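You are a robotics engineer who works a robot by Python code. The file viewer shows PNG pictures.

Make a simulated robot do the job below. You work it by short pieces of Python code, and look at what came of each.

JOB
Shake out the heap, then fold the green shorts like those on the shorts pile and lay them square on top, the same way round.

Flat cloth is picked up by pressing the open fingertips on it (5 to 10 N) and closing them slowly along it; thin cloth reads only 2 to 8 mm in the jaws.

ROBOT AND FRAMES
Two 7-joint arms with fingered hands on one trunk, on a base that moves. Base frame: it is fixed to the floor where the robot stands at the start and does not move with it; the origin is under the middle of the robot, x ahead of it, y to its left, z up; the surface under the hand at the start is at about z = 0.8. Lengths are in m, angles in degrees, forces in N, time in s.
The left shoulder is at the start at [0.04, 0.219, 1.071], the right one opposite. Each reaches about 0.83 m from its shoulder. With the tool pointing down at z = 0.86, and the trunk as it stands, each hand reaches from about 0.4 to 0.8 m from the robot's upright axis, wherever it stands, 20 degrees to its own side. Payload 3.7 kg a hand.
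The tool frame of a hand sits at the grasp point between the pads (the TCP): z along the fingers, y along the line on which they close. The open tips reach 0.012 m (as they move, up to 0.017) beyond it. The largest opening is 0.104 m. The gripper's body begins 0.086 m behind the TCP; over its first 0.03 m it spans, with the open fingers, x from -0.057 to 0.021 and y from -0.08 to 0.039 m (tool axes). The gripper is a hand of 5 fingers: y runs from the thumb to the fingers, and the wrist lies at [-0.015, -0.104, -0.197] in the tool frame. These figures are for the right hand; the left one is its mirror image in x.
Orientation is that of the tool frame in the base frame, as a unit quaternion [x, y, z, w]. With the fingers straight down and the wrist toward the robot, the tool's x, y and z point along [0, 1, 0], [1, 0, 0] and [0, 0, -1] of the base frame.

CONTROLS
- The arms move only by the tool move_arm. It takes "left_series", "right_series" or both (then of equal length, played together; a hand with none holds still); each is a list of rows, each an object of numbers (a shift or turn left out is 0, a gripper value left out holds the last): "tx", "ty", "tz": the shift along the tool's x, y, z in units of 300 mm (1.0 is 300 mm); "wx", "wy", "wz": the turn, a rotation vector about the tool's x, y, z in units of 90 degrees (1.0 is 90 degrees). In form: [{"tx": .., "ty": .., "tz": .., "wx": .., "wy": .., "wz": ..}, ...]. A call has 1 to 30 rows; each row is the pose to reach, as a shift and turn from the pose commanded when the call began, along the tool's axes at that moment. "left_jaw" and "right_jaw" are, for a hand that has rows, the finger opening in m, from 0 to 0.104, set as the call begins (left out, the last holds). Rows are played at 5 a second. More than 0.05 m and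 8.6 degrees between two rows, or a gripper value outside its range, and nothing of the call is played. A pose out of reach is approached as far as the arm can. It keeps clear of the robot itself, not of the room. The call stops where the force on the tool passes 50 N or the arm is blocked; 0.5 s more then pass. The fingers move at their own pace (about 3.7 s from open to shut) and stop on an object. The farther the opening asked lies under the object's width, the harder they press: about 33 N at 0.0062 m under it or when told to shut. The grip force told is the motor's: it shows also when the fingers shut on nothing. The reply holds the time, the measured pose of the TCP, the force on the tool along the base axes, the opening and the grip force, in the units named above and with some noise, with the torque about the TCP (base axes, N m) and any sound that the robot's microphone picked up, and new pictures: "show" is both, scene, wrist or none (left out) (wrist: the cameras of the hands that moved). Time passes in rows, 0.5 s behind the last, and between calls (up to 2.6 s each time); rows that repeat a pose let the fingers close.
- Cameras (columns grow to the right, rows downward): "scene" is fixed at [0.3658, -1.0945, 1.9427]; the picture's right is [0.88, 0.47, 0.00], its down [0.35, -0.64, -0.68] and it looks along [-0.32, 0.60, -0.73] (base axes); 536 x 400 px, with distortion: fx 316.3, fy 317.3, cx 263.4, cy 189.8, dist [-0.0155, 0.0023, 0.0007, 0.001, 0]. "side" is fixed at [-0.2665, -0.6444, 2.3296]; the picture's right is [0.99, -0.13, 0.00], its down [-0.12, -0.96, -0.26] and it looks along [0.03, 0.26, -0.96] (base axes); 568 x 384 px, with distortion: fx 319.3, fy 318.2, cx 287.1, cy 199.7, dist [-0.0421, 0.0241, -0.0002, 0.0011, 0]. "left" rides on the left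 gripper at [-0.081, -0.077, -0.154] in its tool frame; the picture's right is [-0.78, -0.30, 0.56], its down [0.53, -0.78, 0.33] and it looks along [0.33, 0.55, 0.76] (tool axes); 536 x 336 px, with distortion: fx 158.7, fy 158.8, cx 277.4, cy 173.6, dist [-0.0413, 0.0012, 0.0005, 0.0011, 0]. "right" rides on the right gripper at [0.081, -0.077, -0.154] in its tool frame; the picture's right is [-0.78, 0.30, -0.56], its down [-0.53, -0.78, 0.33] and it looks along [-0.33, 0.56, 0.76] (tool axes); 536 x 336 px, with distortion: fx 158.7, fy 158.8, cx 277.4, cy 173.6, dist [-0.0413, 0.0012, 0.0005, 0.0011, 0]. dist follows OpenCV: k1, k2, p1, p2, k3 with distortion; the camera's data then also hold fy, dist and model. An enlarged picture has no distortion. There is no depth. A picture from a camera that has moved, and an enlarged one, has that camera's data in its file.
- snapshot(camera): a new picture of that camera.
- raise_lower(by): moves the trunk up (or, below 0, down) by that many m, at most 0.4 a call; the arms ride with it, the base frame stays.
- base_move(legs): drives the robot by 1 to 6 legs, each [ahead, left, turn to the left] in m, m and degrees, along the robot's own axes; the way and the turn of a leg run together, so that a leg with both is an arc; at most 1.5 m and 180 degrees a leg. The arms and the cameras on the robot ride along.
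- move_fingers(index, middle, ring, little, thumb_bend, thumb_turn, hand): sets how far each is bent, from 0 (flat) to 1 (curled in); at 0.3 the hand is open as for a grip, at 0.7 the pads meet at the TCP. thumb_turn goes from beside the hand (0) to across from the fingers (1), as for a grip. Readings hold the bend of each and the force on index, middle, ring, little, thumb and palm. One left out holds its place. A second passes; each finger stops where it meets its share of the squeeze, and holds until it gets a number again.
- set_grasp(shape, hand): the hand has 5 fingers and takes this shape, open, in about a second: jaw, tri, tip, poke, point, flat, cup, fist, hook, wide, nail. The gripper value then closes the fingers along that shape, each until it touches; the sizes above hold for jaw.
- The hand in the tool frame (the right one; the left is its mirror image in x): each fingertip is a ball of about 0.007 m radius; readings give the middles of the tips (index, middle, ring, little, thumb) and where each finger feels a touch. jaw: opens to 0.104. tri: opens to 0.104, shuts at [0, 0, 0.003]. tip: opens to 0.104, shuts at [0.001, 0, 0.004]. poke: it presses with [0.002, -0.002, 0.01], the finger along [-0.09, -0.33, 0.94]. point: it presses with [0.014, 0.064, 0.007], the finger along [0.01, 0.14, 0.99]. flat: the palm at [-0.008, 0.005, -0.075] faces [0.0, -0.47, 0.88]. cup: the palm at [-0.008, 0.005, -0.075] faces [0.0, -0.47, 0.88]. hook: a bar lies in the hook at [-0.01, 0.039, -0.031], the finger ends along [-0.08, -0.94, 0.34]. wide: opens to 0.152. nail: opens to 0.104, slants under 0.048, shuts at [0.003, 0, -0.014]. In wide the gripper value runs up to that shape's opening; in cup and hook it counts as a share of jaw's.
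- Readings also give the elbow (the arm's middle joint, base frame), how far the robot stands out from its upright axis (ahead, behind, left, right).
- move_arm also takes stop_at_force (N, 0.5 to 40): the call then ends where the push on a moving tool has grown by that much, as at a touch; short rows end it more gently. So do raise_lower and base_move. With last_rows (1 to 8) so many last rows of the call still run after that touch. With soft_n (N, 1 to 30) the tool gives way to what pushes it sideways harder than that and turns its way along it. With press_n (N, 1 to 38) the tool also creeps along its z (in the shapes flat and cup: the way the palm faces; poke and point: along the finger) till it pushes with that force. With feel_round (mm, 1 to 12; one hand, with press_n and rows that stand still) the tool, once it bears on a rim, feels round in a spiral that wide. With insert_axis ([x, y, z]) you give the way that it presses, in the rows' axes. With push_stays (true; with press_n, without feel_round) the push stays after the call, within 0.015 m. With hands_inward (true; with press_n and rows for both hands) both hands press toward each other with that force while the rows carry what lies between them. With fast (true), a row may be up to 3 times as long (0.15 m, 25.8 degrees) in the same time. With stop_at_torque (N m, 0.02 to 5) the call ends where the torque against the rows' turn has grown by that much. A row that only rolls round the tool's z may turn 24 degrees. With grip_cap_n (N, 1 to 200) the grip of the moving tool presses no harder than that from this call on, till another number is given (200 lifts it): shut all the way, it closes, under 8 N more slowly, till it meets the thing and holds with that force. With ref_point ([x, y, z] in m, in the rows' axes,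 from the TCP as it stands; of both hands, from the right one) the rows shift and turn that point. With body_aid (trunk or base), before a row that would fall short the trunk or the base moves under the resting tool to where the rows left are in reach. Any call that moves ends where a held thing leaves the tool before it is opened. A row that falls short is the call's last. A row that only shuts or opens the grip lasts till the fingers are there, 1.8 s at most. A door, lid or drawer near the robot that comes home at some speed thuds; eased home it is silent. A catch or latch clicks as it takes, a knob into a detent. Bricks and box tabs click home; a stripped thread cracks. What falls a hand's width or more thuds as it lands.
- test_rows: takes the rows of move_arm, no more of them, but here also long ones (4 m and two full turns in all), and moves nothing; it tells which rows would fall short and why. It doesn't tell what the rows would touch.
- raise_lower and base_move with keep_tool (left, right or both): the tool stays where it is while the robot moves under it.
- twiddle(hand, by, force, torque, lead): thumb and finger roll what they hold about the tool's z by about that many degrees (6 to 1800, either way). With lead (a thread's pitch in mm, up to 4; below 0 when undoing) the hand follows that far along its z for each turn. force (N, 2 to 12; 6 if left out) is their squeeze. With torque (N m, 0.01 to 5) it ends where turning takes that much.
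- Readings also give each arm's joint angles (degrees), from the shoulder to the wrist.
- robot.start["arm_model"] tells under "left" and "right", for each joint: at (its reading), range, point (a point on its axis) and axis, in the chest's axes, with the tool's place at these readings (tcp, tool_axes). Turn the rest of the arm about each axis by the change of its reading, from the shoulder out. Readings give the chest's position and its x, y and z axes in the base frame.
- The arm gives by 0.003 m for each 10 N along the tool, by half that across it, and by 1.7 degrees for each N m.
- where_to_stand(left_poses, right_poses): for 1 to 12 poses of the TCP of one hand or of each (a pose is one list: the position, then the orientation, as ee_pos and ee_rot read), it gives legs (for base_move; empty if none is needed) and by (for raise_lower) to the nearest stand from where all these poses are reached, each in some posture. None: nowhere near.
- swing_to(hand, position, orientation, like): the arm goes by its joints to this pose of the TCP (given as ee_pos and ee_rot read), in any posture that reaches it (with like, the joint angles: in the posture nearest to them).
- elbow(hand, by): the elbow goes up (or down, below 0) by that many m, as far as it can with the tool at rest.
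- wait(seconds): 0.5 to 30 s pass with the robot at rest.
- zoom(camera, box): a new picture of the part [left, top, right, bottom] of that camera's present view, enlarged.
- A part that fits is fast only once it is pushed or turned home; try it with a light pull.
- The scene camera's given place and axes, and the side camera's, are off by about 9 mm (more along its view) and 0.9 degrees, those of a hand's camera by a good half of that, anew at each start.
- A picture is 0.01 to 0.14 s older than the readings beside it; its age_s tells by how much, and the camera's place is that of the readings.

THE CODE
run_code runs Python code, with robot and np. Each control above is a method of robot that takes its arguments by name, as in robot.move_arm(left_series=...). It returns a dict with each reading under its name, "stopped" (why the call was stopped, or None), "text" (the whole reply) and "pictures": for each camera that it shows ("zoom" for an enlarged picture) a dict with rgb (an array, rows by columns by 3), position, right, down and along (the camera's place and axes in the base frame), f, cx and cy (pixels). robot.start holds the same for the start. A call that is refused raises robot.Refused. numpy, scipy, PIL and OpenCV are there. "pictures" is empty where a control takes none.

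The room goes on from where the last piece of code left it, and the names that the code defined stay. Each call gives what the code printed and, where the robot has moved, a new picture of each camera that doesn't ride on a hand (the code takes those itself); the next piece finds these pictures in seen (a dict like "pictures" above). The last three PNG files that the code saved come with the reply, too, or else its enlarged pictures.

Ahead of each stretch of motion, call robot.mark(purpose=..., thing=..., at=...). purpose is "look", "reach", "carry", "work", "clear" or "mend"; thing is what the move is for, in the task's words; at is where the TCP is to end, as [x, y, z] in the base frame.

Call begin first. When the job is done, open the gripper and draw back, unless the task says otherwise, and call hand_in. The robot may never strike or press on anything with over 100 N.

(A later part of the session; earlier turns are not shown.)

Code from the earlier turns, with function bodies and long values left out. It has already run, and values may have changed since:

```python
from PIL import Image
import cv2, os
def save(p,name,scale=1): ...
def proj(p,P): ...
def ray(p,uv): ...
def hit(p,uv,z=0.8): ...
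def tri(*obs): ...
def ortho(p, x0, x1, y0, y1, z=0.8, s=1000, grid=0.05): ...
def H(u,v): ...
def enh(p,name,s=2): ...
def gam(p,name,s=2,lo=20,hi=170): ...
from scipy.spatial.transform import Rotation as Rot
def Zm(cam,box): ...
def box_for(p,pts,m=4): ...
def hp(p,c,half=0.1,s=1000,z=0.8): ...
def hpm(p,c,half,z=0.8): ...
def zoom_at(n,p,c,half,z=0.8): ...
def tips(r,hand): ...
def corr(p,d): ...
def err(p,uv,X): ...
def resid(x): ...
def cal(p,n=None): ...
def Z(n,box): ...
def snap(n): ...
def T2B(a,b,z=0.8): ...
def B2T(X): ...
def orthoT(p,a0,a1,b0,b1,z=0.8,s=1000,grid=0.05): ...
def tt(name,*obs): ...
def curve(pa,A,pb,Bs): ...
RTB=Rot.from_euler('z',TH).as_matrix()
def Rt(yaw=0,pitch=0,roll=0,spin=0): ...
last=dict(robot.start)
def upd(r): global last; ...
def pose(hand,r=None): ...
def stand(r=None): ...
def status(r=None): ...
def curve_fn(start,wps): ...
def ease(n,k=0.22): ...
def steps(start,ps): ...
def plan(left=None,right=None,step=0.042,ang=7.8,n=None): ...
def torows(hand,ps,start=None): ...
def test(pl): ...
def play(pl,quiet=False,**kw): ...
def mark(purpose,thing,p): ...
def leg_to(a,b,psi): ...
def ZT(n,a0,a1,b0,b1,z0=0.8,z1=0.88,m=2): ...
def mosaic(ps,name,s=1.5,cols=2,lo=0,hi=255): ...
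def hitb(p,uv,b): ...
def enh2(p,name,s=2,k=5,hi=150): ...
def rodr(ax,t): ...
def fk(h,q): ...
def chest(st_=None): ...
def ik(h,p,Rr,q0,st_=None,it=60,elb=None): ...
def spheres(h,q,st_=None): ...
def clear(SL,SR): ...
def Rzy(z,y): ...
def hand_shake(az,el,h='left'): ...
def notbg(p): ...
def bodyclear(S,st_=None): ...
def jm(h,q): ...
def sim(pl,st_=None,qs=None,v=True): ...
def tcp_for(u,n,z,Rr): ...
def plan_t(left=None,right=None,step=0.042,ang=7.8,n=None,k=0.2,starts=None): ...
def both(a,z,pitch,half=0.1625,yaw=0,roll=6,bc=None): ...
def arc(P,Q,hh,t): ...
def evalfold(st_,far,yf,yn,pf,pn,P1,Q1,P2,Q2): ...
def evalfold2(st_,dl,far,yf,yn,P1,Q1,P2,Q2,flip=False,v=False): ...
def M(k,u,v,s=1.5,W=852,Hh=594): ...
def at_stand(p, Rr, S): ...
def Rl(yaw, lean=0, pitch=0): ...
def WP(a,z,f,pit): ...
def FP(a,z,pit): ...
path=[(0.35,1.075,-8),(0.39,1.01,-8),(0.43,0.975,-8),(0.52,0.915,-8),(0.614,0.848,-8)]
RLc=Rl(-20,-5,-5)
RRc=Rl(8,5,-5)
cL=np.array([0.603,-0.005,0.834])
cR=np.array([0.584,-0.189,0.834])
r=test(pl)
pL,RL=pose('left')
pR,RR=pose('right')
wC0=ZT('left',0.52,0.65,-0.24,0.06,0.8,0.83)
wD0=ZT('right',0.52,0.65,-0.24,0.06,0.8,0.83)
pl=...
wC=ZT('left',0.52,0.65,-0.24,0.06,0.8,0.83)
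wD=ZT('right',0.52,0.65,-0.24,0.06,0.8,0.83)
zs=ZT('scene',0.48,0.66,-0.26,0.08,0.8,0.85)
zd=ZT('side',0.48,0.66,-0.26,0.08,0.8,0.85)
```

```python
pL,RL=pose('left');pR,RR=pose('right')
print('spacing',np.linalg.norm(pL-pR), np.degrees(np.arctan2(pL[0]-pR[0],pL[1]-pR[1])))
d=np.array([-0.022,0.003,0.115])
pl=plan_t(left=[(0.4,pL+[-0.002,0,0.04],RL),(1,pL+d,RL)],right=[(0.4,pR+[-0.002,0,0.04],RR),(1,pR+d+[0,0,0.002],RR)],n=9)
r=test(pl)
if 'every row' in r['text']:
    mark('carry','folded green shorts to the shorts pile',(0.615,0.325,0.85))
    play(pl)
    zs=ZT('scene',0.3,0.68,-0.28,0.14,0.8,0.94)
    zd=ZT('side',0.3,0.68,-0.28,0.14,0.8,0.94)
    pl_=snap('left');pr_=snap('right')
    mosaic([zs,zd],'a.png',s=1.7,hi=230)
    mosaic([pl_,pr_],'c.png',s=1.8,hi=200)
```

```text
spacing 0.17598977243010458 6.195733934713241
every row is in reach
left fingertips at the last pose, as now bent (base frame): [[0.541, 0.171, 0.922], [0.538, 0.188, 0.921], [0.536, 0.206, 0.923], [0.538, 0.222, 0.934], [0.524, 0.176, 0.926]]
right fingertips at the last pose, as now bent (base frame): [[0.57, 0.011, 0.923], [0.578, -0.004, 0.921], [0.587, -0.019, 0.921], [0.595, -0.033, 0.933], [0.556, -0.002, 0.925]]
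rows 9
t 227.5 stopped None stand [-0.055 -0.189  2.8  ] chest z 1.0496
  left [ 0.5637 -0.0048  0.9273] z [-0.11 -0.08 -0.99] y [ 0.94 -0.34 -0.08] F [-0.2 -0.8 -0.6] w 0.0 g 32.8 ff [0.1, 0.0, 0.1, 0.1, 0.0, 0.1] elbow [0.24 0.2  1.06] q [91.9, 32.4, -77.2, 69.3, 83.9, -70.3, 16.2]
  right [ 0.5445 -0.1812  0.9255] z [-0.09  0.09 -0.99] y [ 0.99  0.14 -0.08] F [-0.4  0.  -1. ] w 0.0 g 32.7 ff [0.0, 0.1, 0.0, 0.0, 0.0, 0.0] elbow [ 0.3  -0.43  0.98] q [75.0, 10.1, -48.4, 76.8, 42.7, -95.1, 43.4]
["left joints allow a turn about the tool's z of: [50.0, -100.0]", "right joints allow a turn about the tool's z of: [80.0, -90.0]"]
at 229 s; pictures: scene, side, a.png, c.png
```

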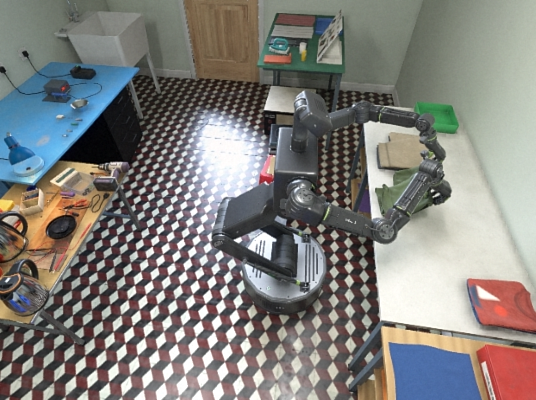

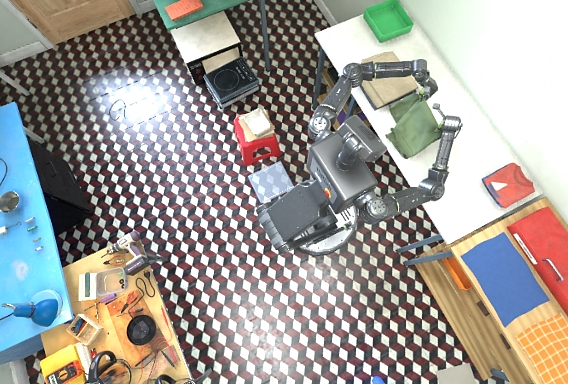

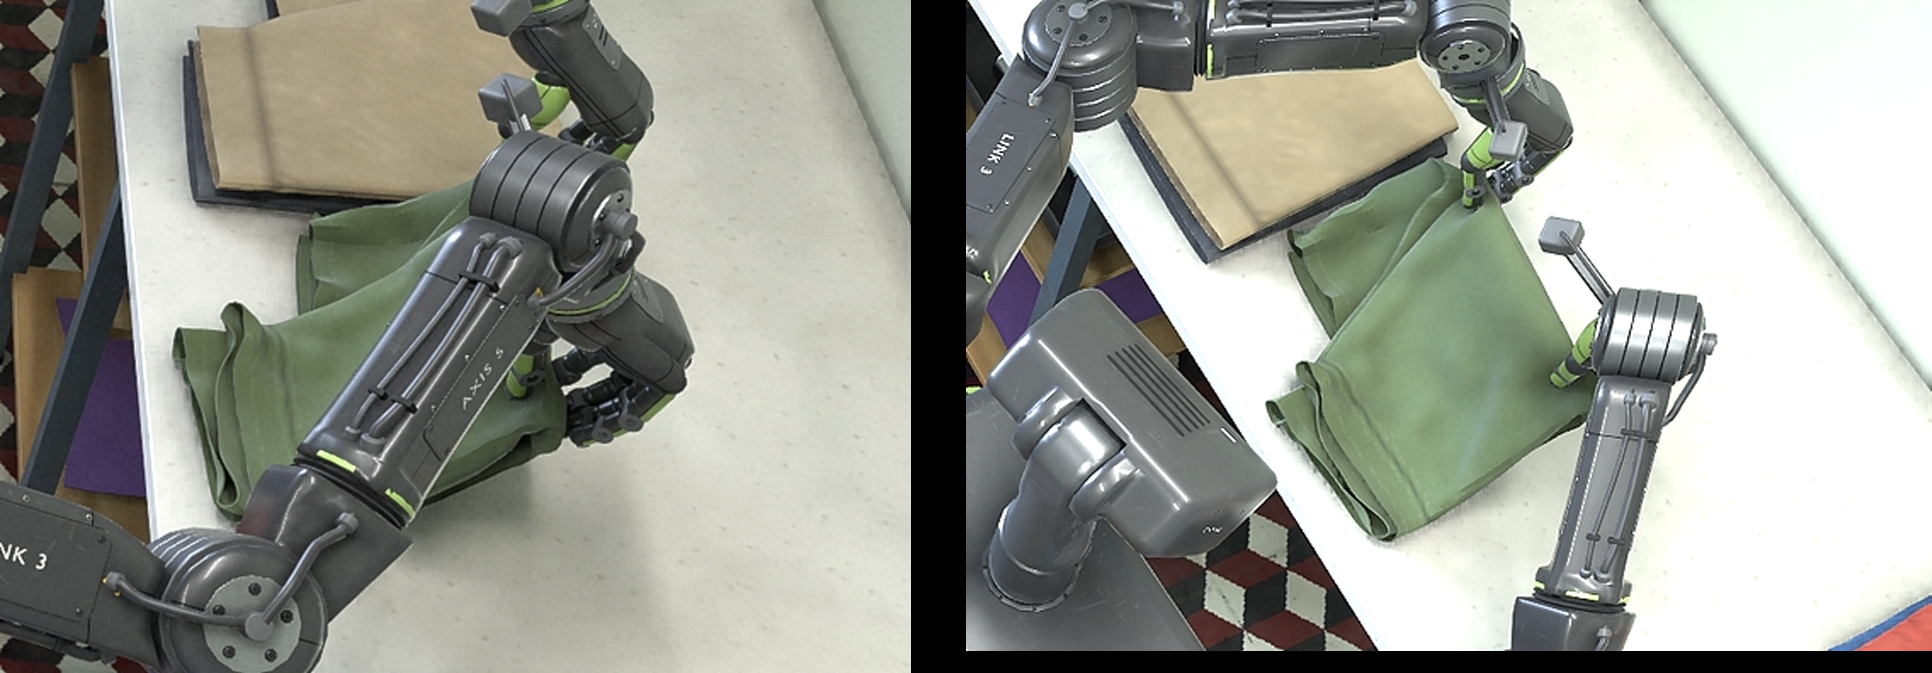

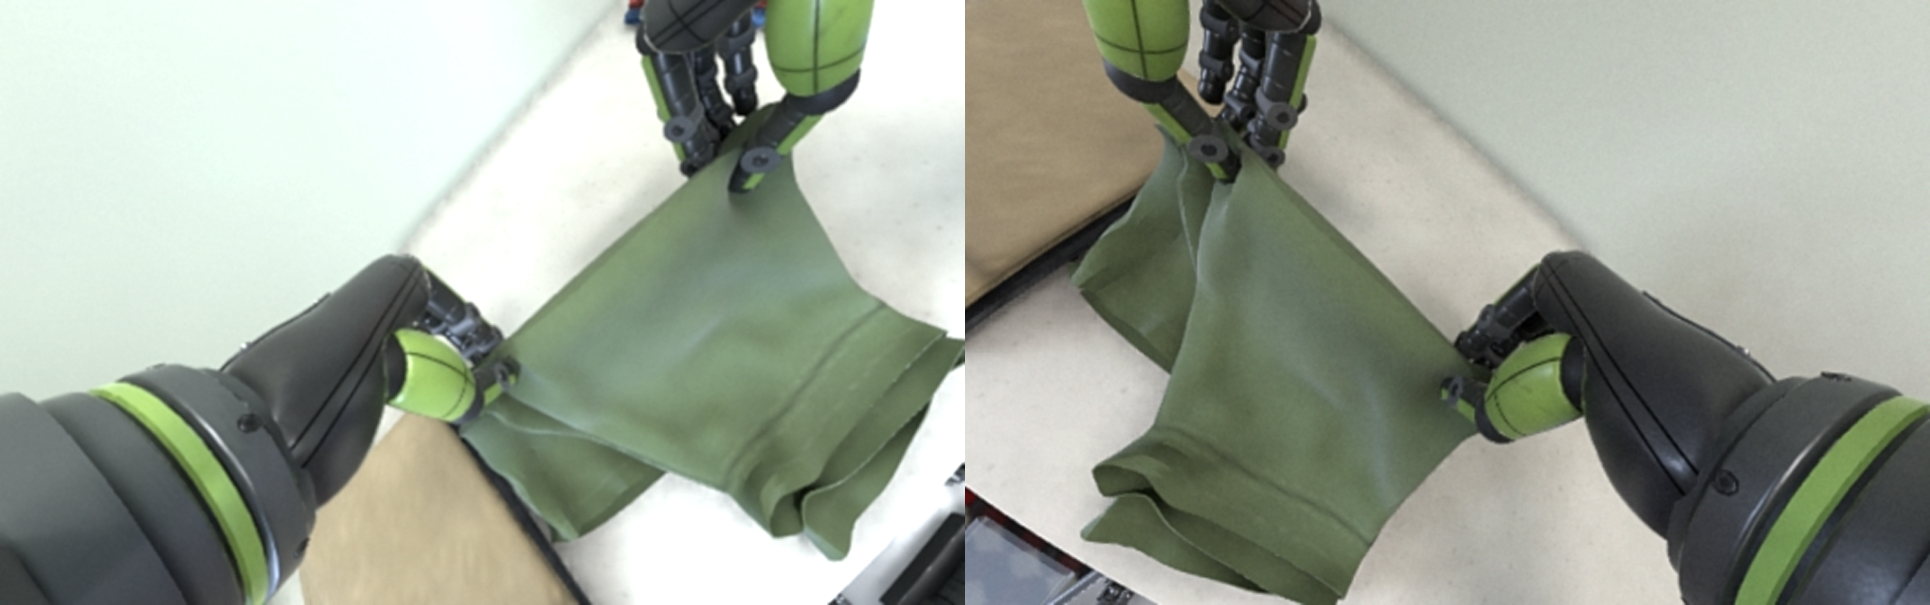

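```python
S3=(0.06,-0.135,17)
def FP(a,z,pit,b=0.234,yaw=0):
    Rz=Rot.from_euler('z',yaw,degrees=True).as_matrix();c=np.array([a,b,z]);h=Rz@[0,0.0885,0]
    return (c+h,Rz@Rl(-14,-5,pit)),(c-h,Rz@Rl(14,5,pit))
hov=FP(0.36,1.085,-8)
g=[at_stand(*x,S3) for x in hov];print(g[0][0],g[1][0])
m1=FP(0.485,1.03,-6,-0.085,-6.5);m2=FP(0.41,1.08,-7,-0.03,-9)
pl=plan_t(left=[(0.33,)+m1[0],(0.62,)+m2[0],(1,)+g[0]],right=[(0.33,)+m1[1],(0.62,)+m2[1],(1,)+g[1]],n=20)
print([float(np.linalg.norm(p-q).round(4)) for (p,_),(q,_) in zip(pl['left'],pl['right'])],steps(pose('left'),pl['left']))
q=sim(pl)
r=test(pl)
lay=[FP(0.40,1.01,-8),FP(0.44,0.975,-8),FP(0.53,0.915,-8),FP(0.625,0.842,-8)]
full={h:pl[h]+[at_stand(*w[k],S3) for w in lay] for k,h in enumerate(('left','right'))}
r2=test(full)
```

```text
[0.34838311 0.1807224  1.085     ] [0.3049637  0.00913058 1.085     ]
[0.1775, 0.1775, 0.1774, 0.1773, 0.1772, 0.1771, 0.177, 0.1769, 0.1769, 0.1769, 0.177, 0.177, 0.177, 0.177, 0.177, 0.177, 0.1769, 0.177, 0.177, 0.177] (np.float64(0.023161348657336073), np.float64(0.8144230975216097))
0 {'left': (0.0, 0), 'right': (0.0, 0)} clr 0.034 0.206 0.168 [ 92.  33. -77.  69.  84. -71.  16.] [ 80.  13. -57.  76.  50. -91.  48.]
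1 {'left': (0.0, 0), 'right': (0.0, 0)} clr 0.034 0.207 0.174 [ 93.  34. -77.  71.  85. -72.  16.] [ 85.  15. -64.  77.  57. -89.  51.]
2 {'left': (0.0, 0), 'right': (0.0, 0)} clr 0.034 0.208 0.177 [ 95.  34. -77.  72.  86. -74.  17.] [ 91.  17. -70.  78.  63. -87.  54.]
3 {'left': (0.0, 0), 'right': (0.0, 0)} clr 0.034 0.209 0.178 [ 97.  36. -77.  74.  88. -76.  19.] [ 96.  18. -75.  80.  69. -86.  57.]
4 {'left': (0.0, 0), 'right': (0.0, 0)} clr 0.034 0.21 0.177 [100.  37. -78.  76.  89. -78.  20.] [102.  19. -79.  81.  75. -85.  60.]
5 {'left': (0.0, 0), 'right': (0.0, 0)} clr 0.034 0.212 0.174 [102.  38. -78.  78.  91. -79.  21.] [106.  19. -82.  83.  80. -84.  62.]
6 {'left': (0.0, 0), 'right': (0.0, 0)} clr 0.034 0.213 0.162 [105.  39. -79.  80.  93. -80.  22.] [110.  20. -85.  84.  84. -83.  63.]
7 {'left': (0.0, 0), 'right': (0.0, 0)} clr 0.034 0.215 0.148 [107.  41. -80.  82.  95. -82.  22.] [114.  19. -87.  85.  87. -83.  66.]
8 {'left': (0.0, 0), 'right': (0.0, 0)} clr 0.034 0.218 0.133 [110.  43. -81.  83.  98. -83.  22.] [118.  18. -89.  86.  90. -84.  68.]
9 {'left': (0.0, 0), 'right': (0.0, 0)} clr 0.034 0.219 0.117 [112.  45. -82.  85. 100. -84.  21.] [121.  17. -90.  87.  93. -84.  71.]
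10 {'left': (0.0, 0), 'right': (0.0, 0)} clr 0.034 0.209 0.103 [114.  48. -83.  86. 102. -85.  20.] [123.  15. -90.  87.  95. -84.  74.]
11 {'left': (0.0, 0), 'right': (0.0, 0)} clr 0.034 0.202 0.09 [116.  51. -83.  88. 104. -86.  18.] [125.  12. -91.  87.  97. -84.  77.]
12 {'left': (0.0, 0), 'right': (0.0, 0)} clr 0.034 0.197 0.079 [117.  54. -84.  90. 106. -87.  17.] [127.  10. -91.  87.  98. -85.  80.]
13 {'left': (0.0, 0), 'right': (0.0, 0)} clr 0.034 0.196 0.069 [118.  57. -85.  91. 107. -88.  14.] [128.   7. -91.  87.  99. -85.  83.]
14 {'left': (0.0, 0), 'right': (0.0, 0)} clr 0.034 0.197 0.058 [119.  60. -85.  91. 108. -89.  12.] [129.   4. -91.  86. 100. -85.  86.]
15 {'left': (0.0, 0), 'right': (0.0, 0)} clr 0.034 0.203 0.047 [120.  62. -85.  92. 110. -91.   9.] [130.   1. -90.  84. 101. -86.  88.]
16 {'left': (0.0, 0), 'right': (0.0, 0)} clr 0.034 0.212 0.039 [121.  65. -86.  91. 111. -92.   6.] [131.  -3. -90.  82. 102. -86.  90.]
17 {'left': (0.0, 0), 'right': (0.0, 0)} clr 0.034 0.221 0.026 [122.  67. -86.  91. 111. -93.   3.] [132.  -6. -90.  79. 103. -87.  92.]
18 {'left': (0.0, 0), 'right': (0.0, 0)} clr 0.034 0.229 0.016 [123.  68. -87.  90. 112. -94.   1.] [133.  -9. -89.  77. 103. -87.  93.]
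19 {'left': (0.0, 0), 'right': (0.0, 0)} clr 0.034 0.233 0.01 [123.  69. -87.  89. 112. -95.  -1.] [133. -10. -89.  76. 104. -88.  93.]
every row is in reach
left fingertips at the last pose, as now bent (base frame): [[0.275, 0.277, 1.08], [0.275, 0.294, 1.077], [0.276, 0.311, 1.081], [0.281, 0.327, 1.091], [0.259, 0.283, 1.084]]
right fingertips at the last pose, as now bent (base frame): [[0.283, 0.114, 1.081], [0.288, 0.096, 1.079], [0.294, 0.081, 1.081], [0.301, 0.066, 1.091], [0.268, 0.104, 1.085]]
every row is in reach
left fingertips at the last pose, as now bent (base frame): [[0.539, 0.298, 0.836], [0.539, 0.315, 0.833], [0.54, 0.332, 0.838], [0.545, 0.348, 0.848], [0.523, 0.304, 0.841]]
right fingertips at the last pose, as now bent (base frame): [[0.548, 0.136, 0.839], [0.552, 0.118, 0.837], [0.559, 0.103, 0.838], [0.565, 0.088, 0.848], [0.532, 0.126, 0.843]]
at 231 s; pictures: scene, side
```

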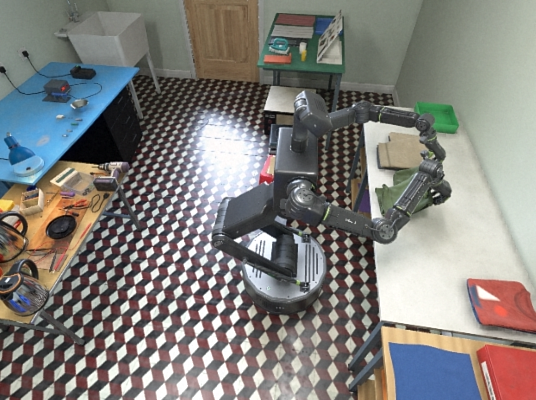

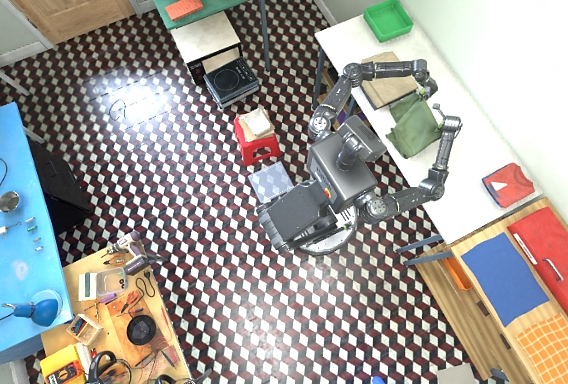

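```python
S3=(0.07,-0.13,18)
mark('carry','folded green shorts to the shorts pile',(0.625,0.322,0.842))
upd(robot.raise_lower(by=0.08));status()
hov=FP(0.36,1.088,-8)
g=[at_stand(*x,S3) for x in hov]
m1=FP(0.49,1.07,-6,-0.075,-7);m2=FP(0.41,1.092,-7,-0.01,-10)
pl=plan_t(left=[(0.3,)+m1[0],(0.6,)+m2[0],(1,)+g[0]],right=[(0.3,)+m1[1],(0.6,)+m2[1],(1,)+g[1]],n=17)
q=sim(pl,v=False);print(bodyclear(spheres('right',q['right'])),steps(pose('left'),pl['left']))
full={h:pl[h]+[at_stand(*w[k],S3) for w in lay] for k,h in enumerate(('left','right'))}
r=test(full)
if 'every row' in r['text'] and not last['stopped']:
    play(pl)
    if not last['stopped']:
        upd(robot.base_move(legs=[leg_to(*S3)]));status()
zs=ZT('scene',0.25,0.68,0.05,0.45,0.8,1.1)
zd=ZT('side',0.25,0.68,0.05,0.45,0.8,1.1)
pl_=snap('left');pr_=snap('right')
mosaic([zs,zd],'a.png',s=1.7,hi=230)
mosaic([pl_,pr_],'c.png',s=1.8,hi=200)
```

```text
t 232.4 stopped None stand [-0.055 -0.189  2.8  ] chest z 1.1308
  left [ 0.5638 -0.0051  1.0071] z [-0.11 -0.08 -0.99] y [ 0.94 -0.34 -0.08] F [-0.2 -0.6 -0.8] w 0.0 g 33.1 ff [0.0, 0.0, 0.0, 0.0, 0.0, 0.0] elbow [0.24 0.2  1.15] q [92.3, 32.8, -78.2, 69.9, 84.4, -69.7, 16.5]
  right [ 0.5446 -0.1818  1.0053] z [-0.1   0.09 -0.99] y [ 0.99  0.14 -0.08] F [-0.2  0.5 -1.4] w 0.0 g 32.9 ff [0.0, 0.1, 0.0, 0.0, 0.0, 0.0] elbow [ 0.3  -0.43  1.06] q [74.8, 10.3, -48.4, 77.2, 42.7, -95.1, 43.4]
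0.036198086923258446 (np.float64(0.02521709517399044), np.float64(0.9102357387854119))
every row is in reach
left fingertips at the last pose, as now bent (base frame): [[0.538, 0.284, 0.837], [0.538, 0.3, 0.834], [0.539, 0.317, 0.838], [0.544, 0.333, 0.848], [0.522, 0.29, 0.841]]
right fingertips at the last pose, as now bent (base frame): [[0.544, 0.121, 0.839], [0.548, 0.104, 0.837], [0.554, 0.088, 0.838], [0.561, 0.073, 0.848], [0.528, 0.112, 0.842]]
rows 17
t 237.5 stopped None stand [-0.055 -0.189  2.8  ] chest z 1.1291
  left [0.3436 0.1723 1.0872] z [-0.18 -0.04 -0.98] y [ 0.87 -0.48 -0.14] F [ 0.2 -0.5 -0.8] w 0.0 g 32.9 ff [0.0, 0.0, 0.1, 0.0, 0.0, 0.0] elbow [0.06 0.34 1.15] q [98.4, 74.4, -68.2, 101.6, 105.6, -89.6, 2.4]
  right [0.2967 0.0011 1.0874] z [-0.13  0.12 -0.98] y [ 0.99 -0.02 -0.13] F [ 0.1  0.3 -2. ] w 0.0 g 33.2 ff [0.0, 0.1, 0.1, 0.0, 0.0, 0.0] elbow [ 0.26 -0.33  1.29] q [120.5, -7.3, -86.3, 90.6, 90.2, -89.9, 105.6]
["left joints allow a turn about the tool's z of: [70.0, -150.0]", "right joints allow a turn about the tool's z of: [30.0, -180.0]"]
t 239.8 stopped None stand [ 0.071 -0.125 18.6  ] chest z 1.1292
  left [0.3609 0.3273 1.0872] z [-0.16 -0.09 -0.98] y [ 0.96 -0.23 -0.14] F [ 0.3 -0.1 -0.7] w 0.0 g 33.1 ff [0.0, 0.0, 0.1, 0.0, 0.0, 0.1] elbow [0.04 0.41 1.15] q [98.5, 74.4, -68.2, 101.6, 105.6, -89.6, 2.4]
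  right [0.3614 0.1498 1.0871] z [-0.16  0.08 -0.98] y [ 0.96  0.25 -0.14] F [-0.4 -0.7 -1.8] w 0.0 g 33.0 ff [0.1, 0.1, 0.0, 0.0, 0.0, 0.0] elbow [ 0.41 -0.18  1.29] q [120.5, -7.3, -86.3, 90.7, 90.2, -89.9, 105.6]
at 242 s; pictures: scene, side, a.png, c.png
```

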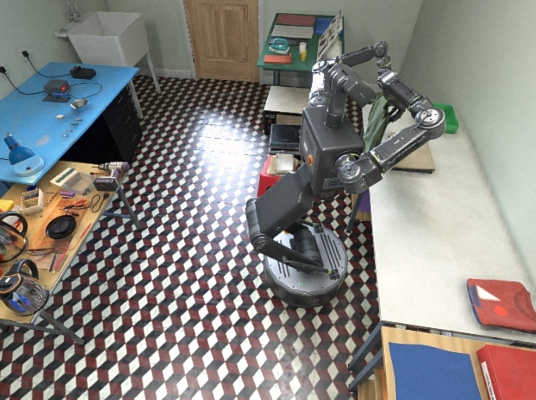

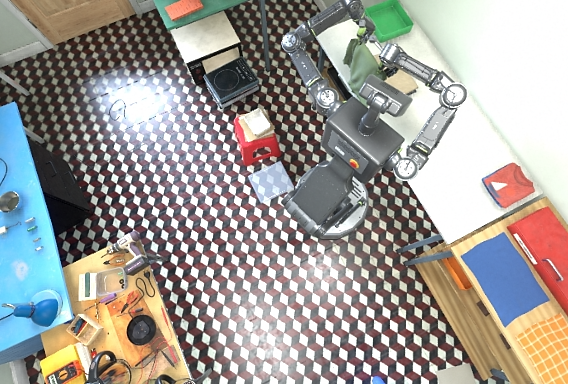

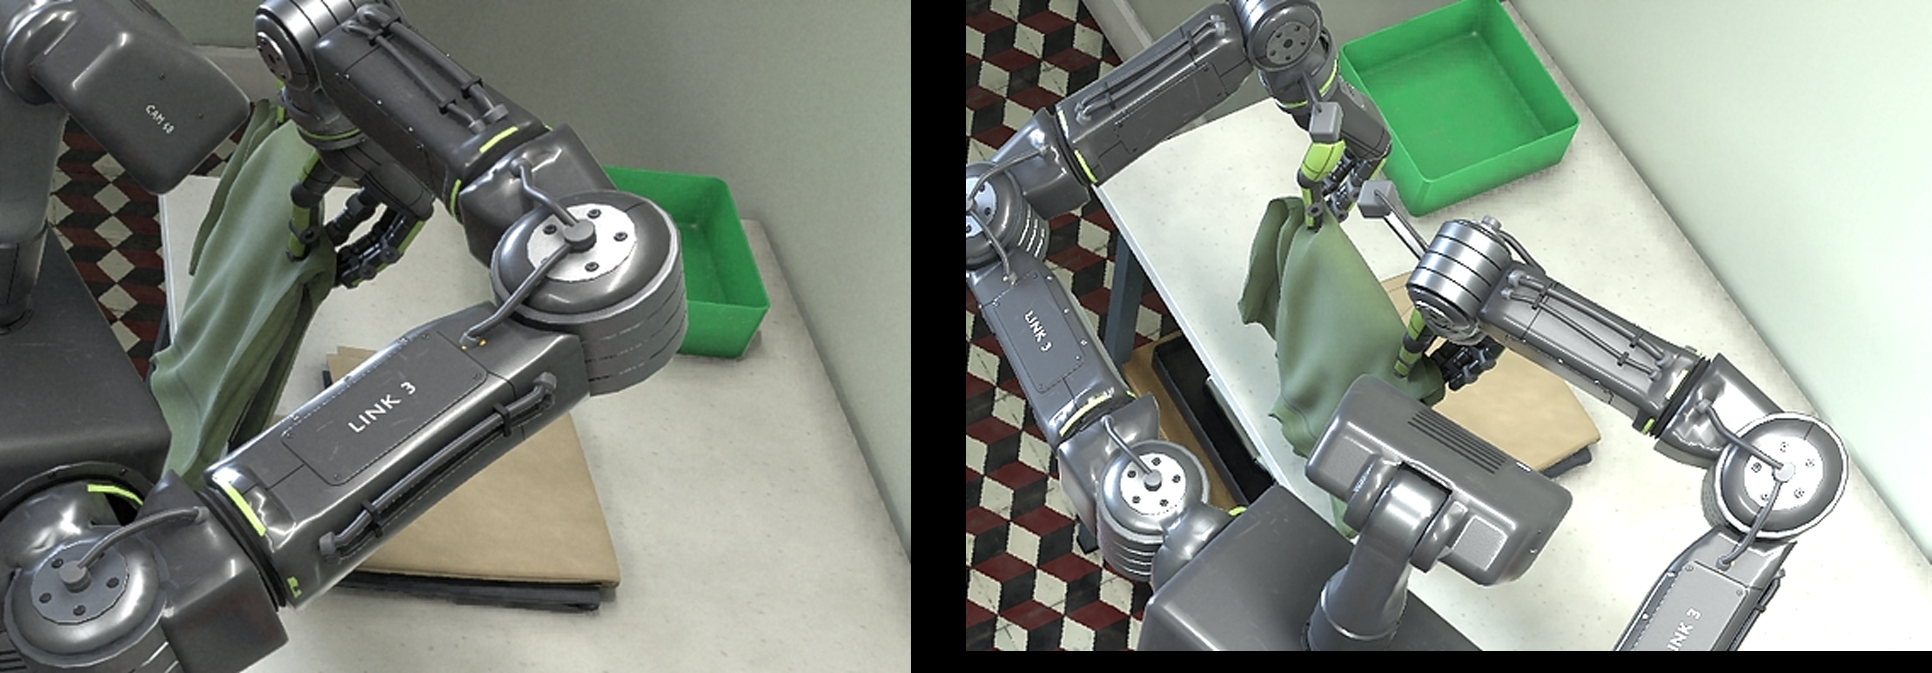

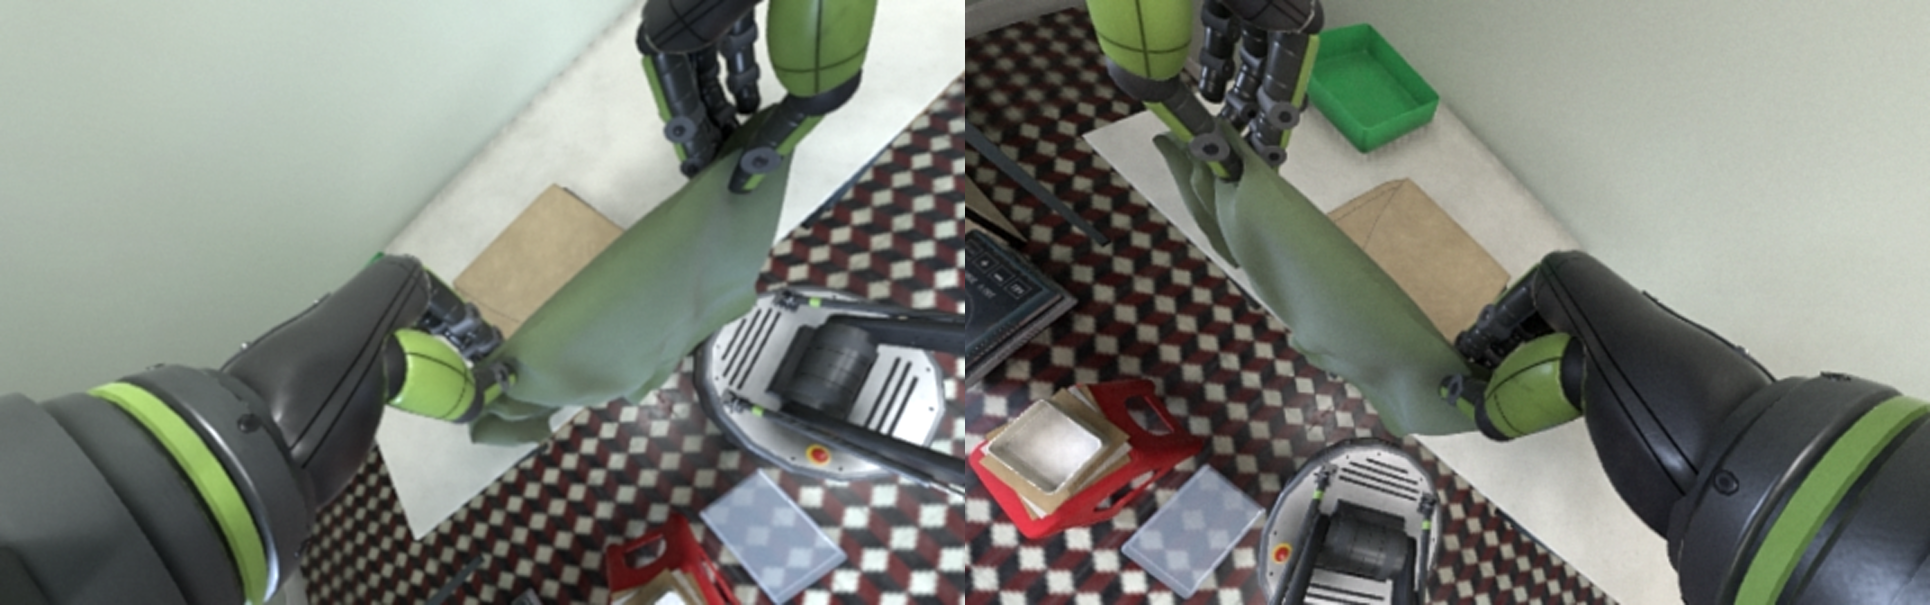

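```python
k=2/1.7
tt('hem corner',(zs,(192*k,273*k)),(zd,(274*k,305*k)))
tt('waist notch',(zs,(152*k,372*k)),(zd,(304*k,410*k)))
z1=ZT('scene',0.28,0.42,0.08,0.42,0.82,1.08);z2=ZT('side',0.28,0.42,0.08,0.42,0.82,1.08)
mosaic([enh2(z,None,s=1,k=1.2,hi=200) for z in (z1,z2)],'a.png',s=1.7)
```

```text
hem corner [0.3298 0.3818 0.9068] [0.0101 0.0101]
waist notch [0.2968 0.2587 0.8917] [0.0149 0.0149]
at 244 s; pictures: a.png
```

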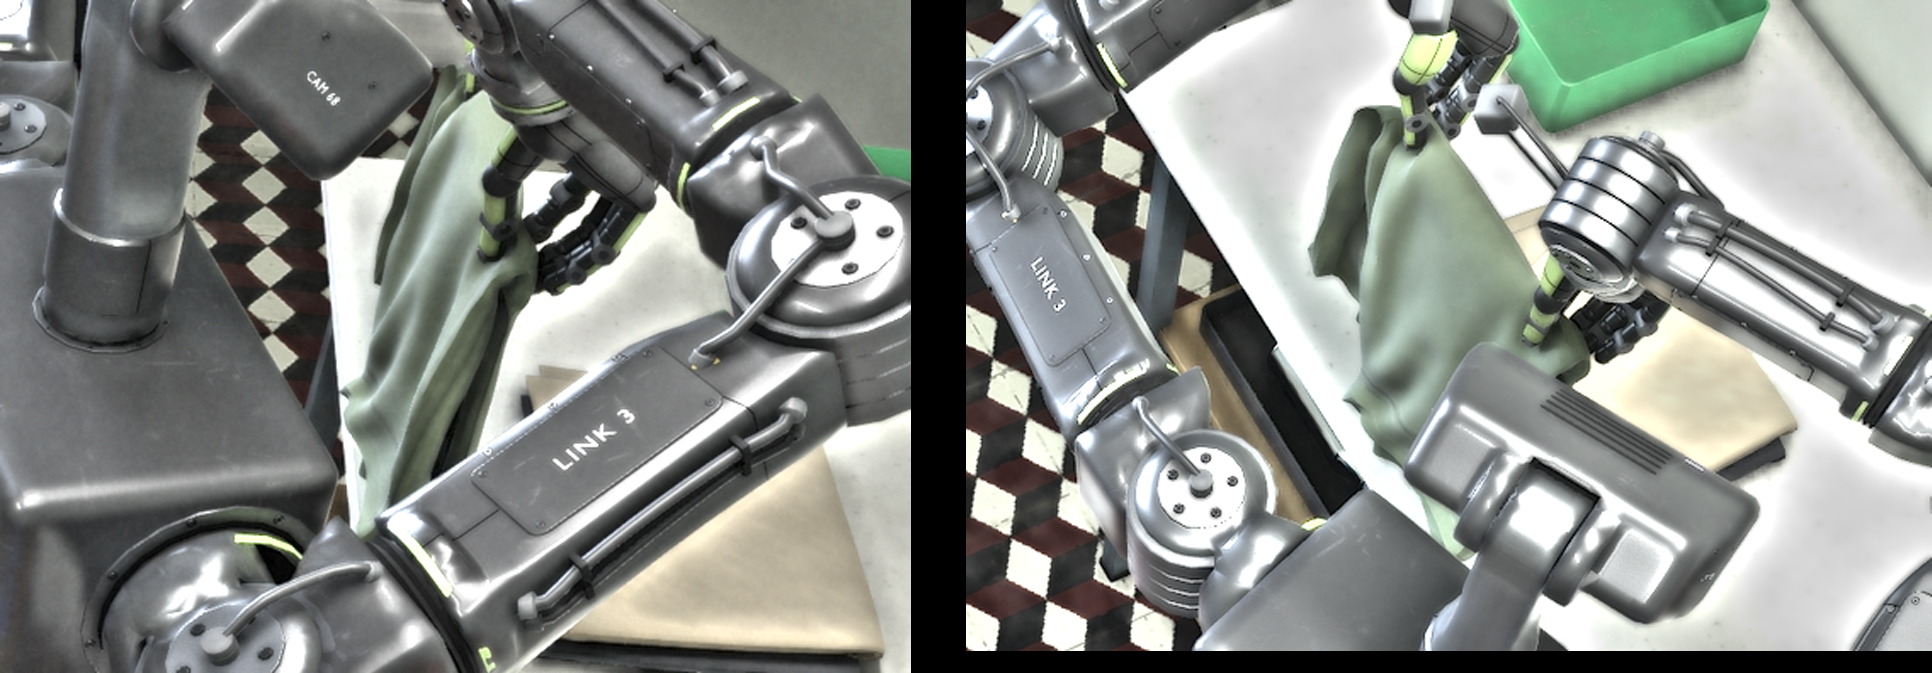

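```python
W=[(0.27,FP(0.412,1.035,-8,0.236)),(0.52,FP(0.46,0.995,-9,0.235)),(0.85,FP(0.535,0.932,-10)),(1,FP(0.565,0.905,-10))]
pl=plan_t(left=[(t,)+w[0] for t,w in W],right=[(t,)+w[1] for t,w in W],n=17)
full={h:pl[h]+[FP(0.628,0.842,-8)[k]] for k,h in enumerate(('left','right'))}
r=test(full)
if 'every row' in r['text']:
    mark('carry','folded green shorts onto the shorts pile',(0.625,0.322,0.842))
    play(pl)
    zs=ZT('scene',0.32,0.70,0.06,0.44,0.8,0.92)
    zd=ZT('side',0.32,0.70,0.06,0.44,0.8,0.92)
    pl_=snap('left');pr_=snap('right')
    mosaic([zs,zd],'a.png',s=1.7,hi=230)
    mosaic([pl_,pr_],'c.png',s=1.8,hi=200)
```

```text
every row is in reach
left fingertips at the last pose, as now bent (base frame): [[0.496, 0.503, 0.838], [0.492, 0.52, 0.835], [0.488, 0.536, 0.839], [0.489, 0.552, 0.849], [0.479, 0.505, 0.843]]
right fingertips at the last pose, as now bent (base frame): [[0.545, 0.348, 0.839], [0.552, 0.332, 0.837], [0.562, 0.319, 0.839], [0.573, 0.306, 0.849], [0.532, 0.335, 0.843]]
rows 17
t 247.3 stopped None stand [ 0.071 -0.125 18.6  ] chest z 1.1294
  left [0.5658 0.3222 0.9052] z [-0.19 -0.09 -0.98] y [ 0.96 -0.24 -0.16] F [-0.2 -0.  -0.2] w 0.0 g 32.9 ff [0.0, 0.1, 0.0, 0.0, 0.0, 0.0] elbow [0.21 0.36 1.1 ] q [81.9, 41.9, -76.8, 62.0, 93.9, -68.4, -12.6]
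  right [0.5648 0.145  0.9051] z [-0.19  0.08 -0.98] y [ 0.95  0.25 -0.17] F [-0.5 -0.2 -1. ] w 0.0 g 32.8 ff [0.1, 0.0, 0.1, 0.0, 0.0, 0.0] elbow [ 0.47 -0.2   1.15] q [94.4, 0.1, -99.4, 70.1, 71.3, -70.0, 82.3]
["left joints allow a turn about the tool's z of: [30.0, -120.0]", "right joints allow a turn about the tool's z of: [50.0, -100.0]"]
at 247 s; pictures: scene, side, a.png, c.png
```

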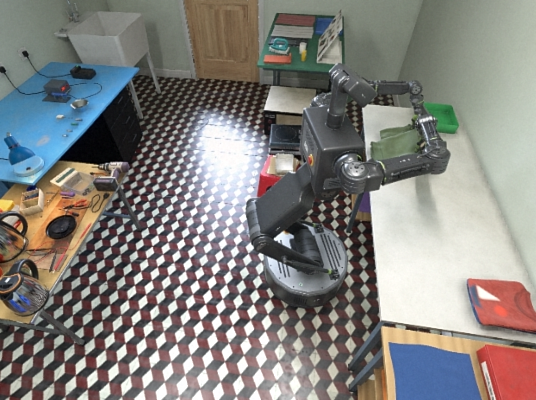

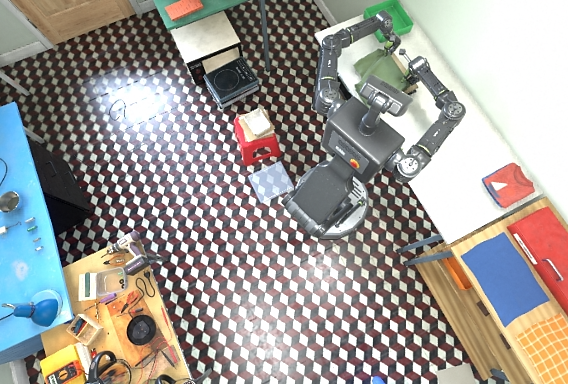

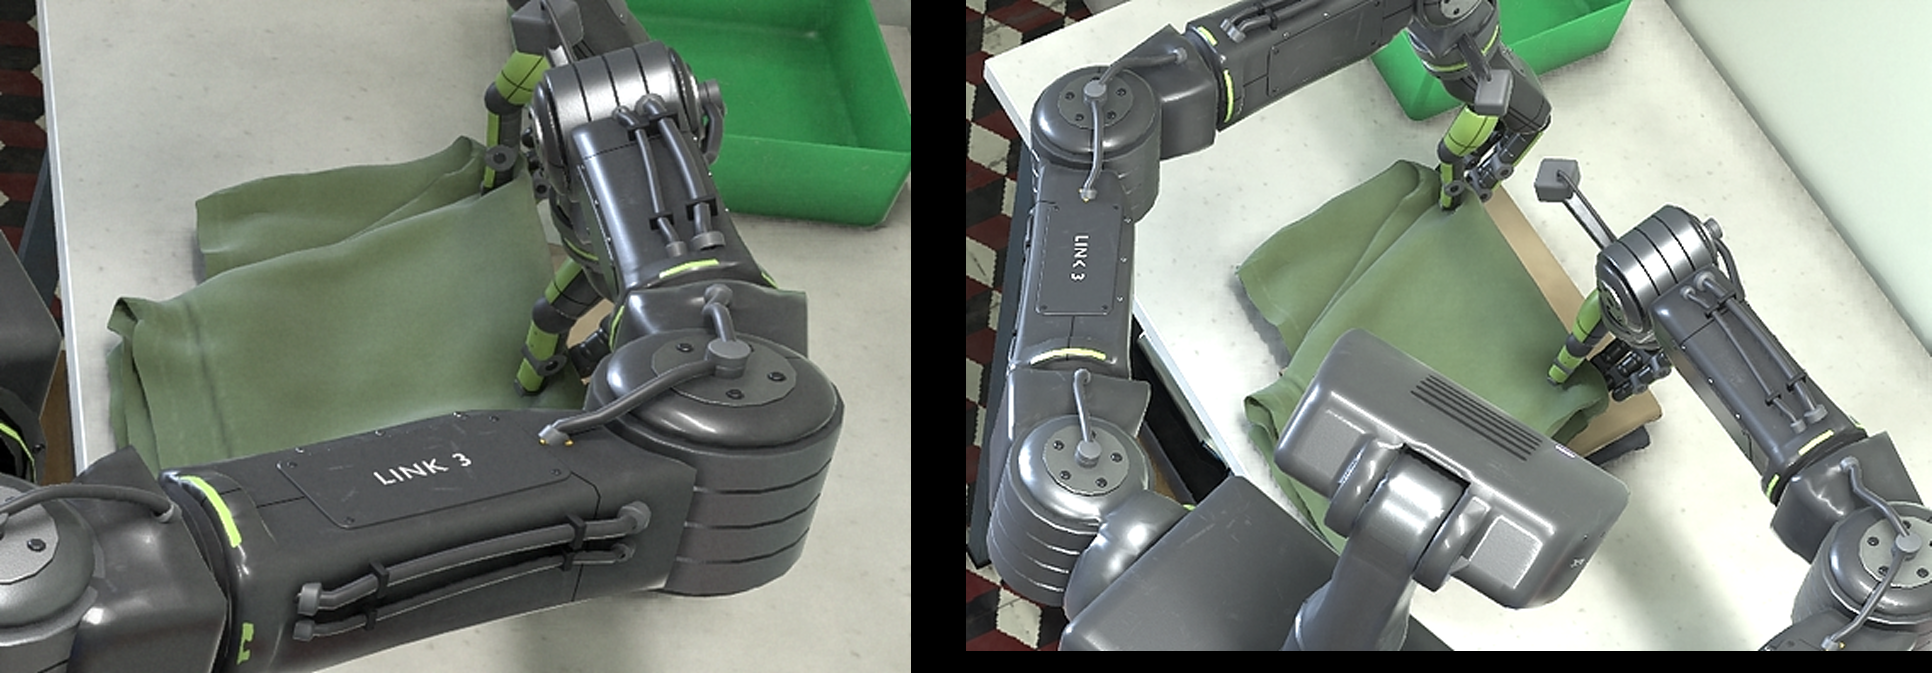

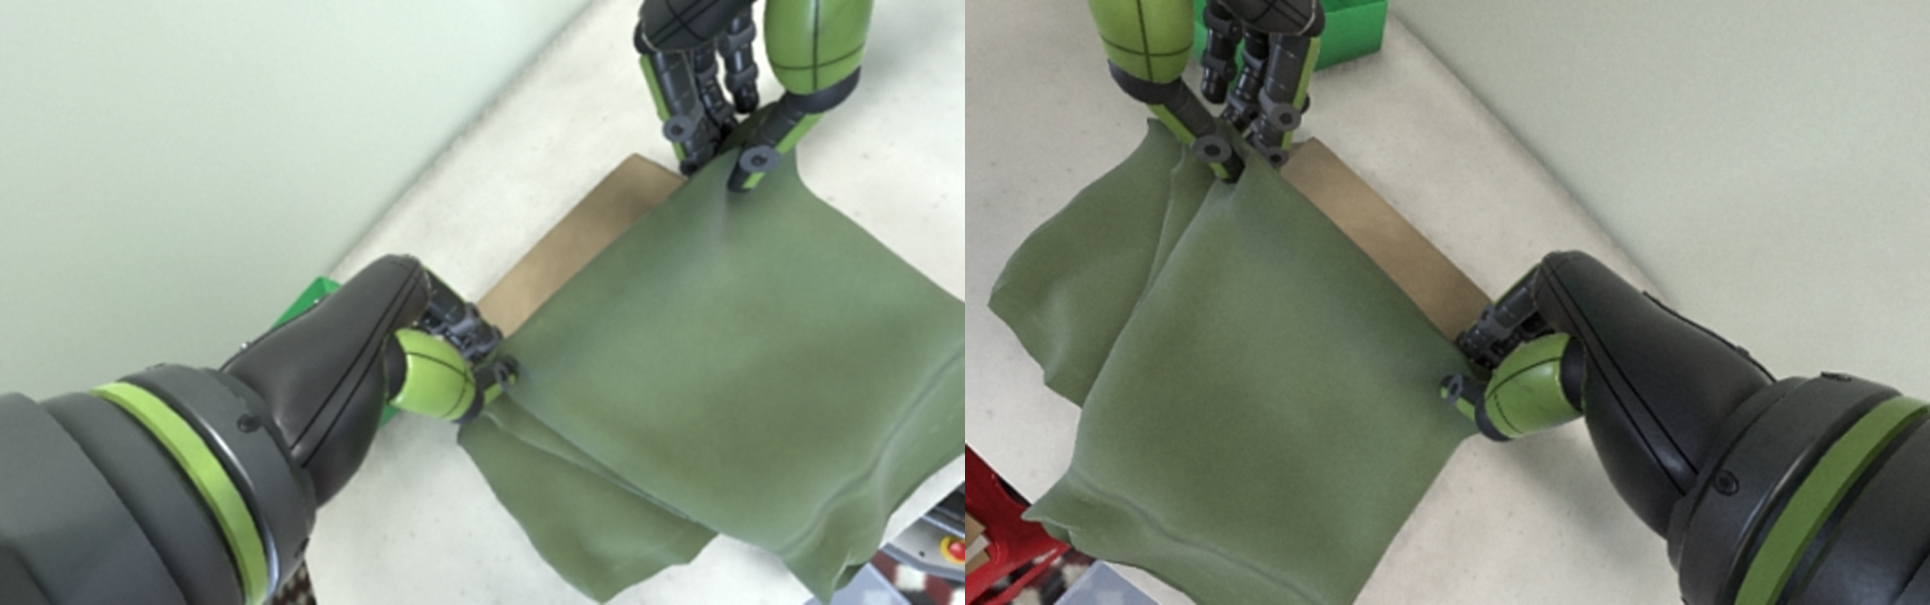

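```python
TAN=np.array([(0.393,0.097),(0.663,0.108),(0.659,0.380),(0.63,0.386),(0.47,0.40),(0.458,0.385),(0.458,0.30),(0.43,0.289),(0.394,0.288)])
def oT(p,z,box=(0.30,0.72,0.04,0.46),s=2100,poly=TAN):
    o=orthoT(p,*box,z=z,s=s,grid=0.02)
    cv2.polylines(o,[np.round(np.c_[(box[3]-poly[:,1])*s,(box[1]-poly[:,0])*s]).astype(np.int32)],True,(255,0,255),1)
    return o
os_=[oT(p,0.835) for p in (zs,zd,pl_,pr_)]
Image.fromarray(np.vstack([np.hstack(os_[:2]),np.hstack(os_[2:])])).save('a.png')
```

```text
at 247 s; pictures: a.png
```

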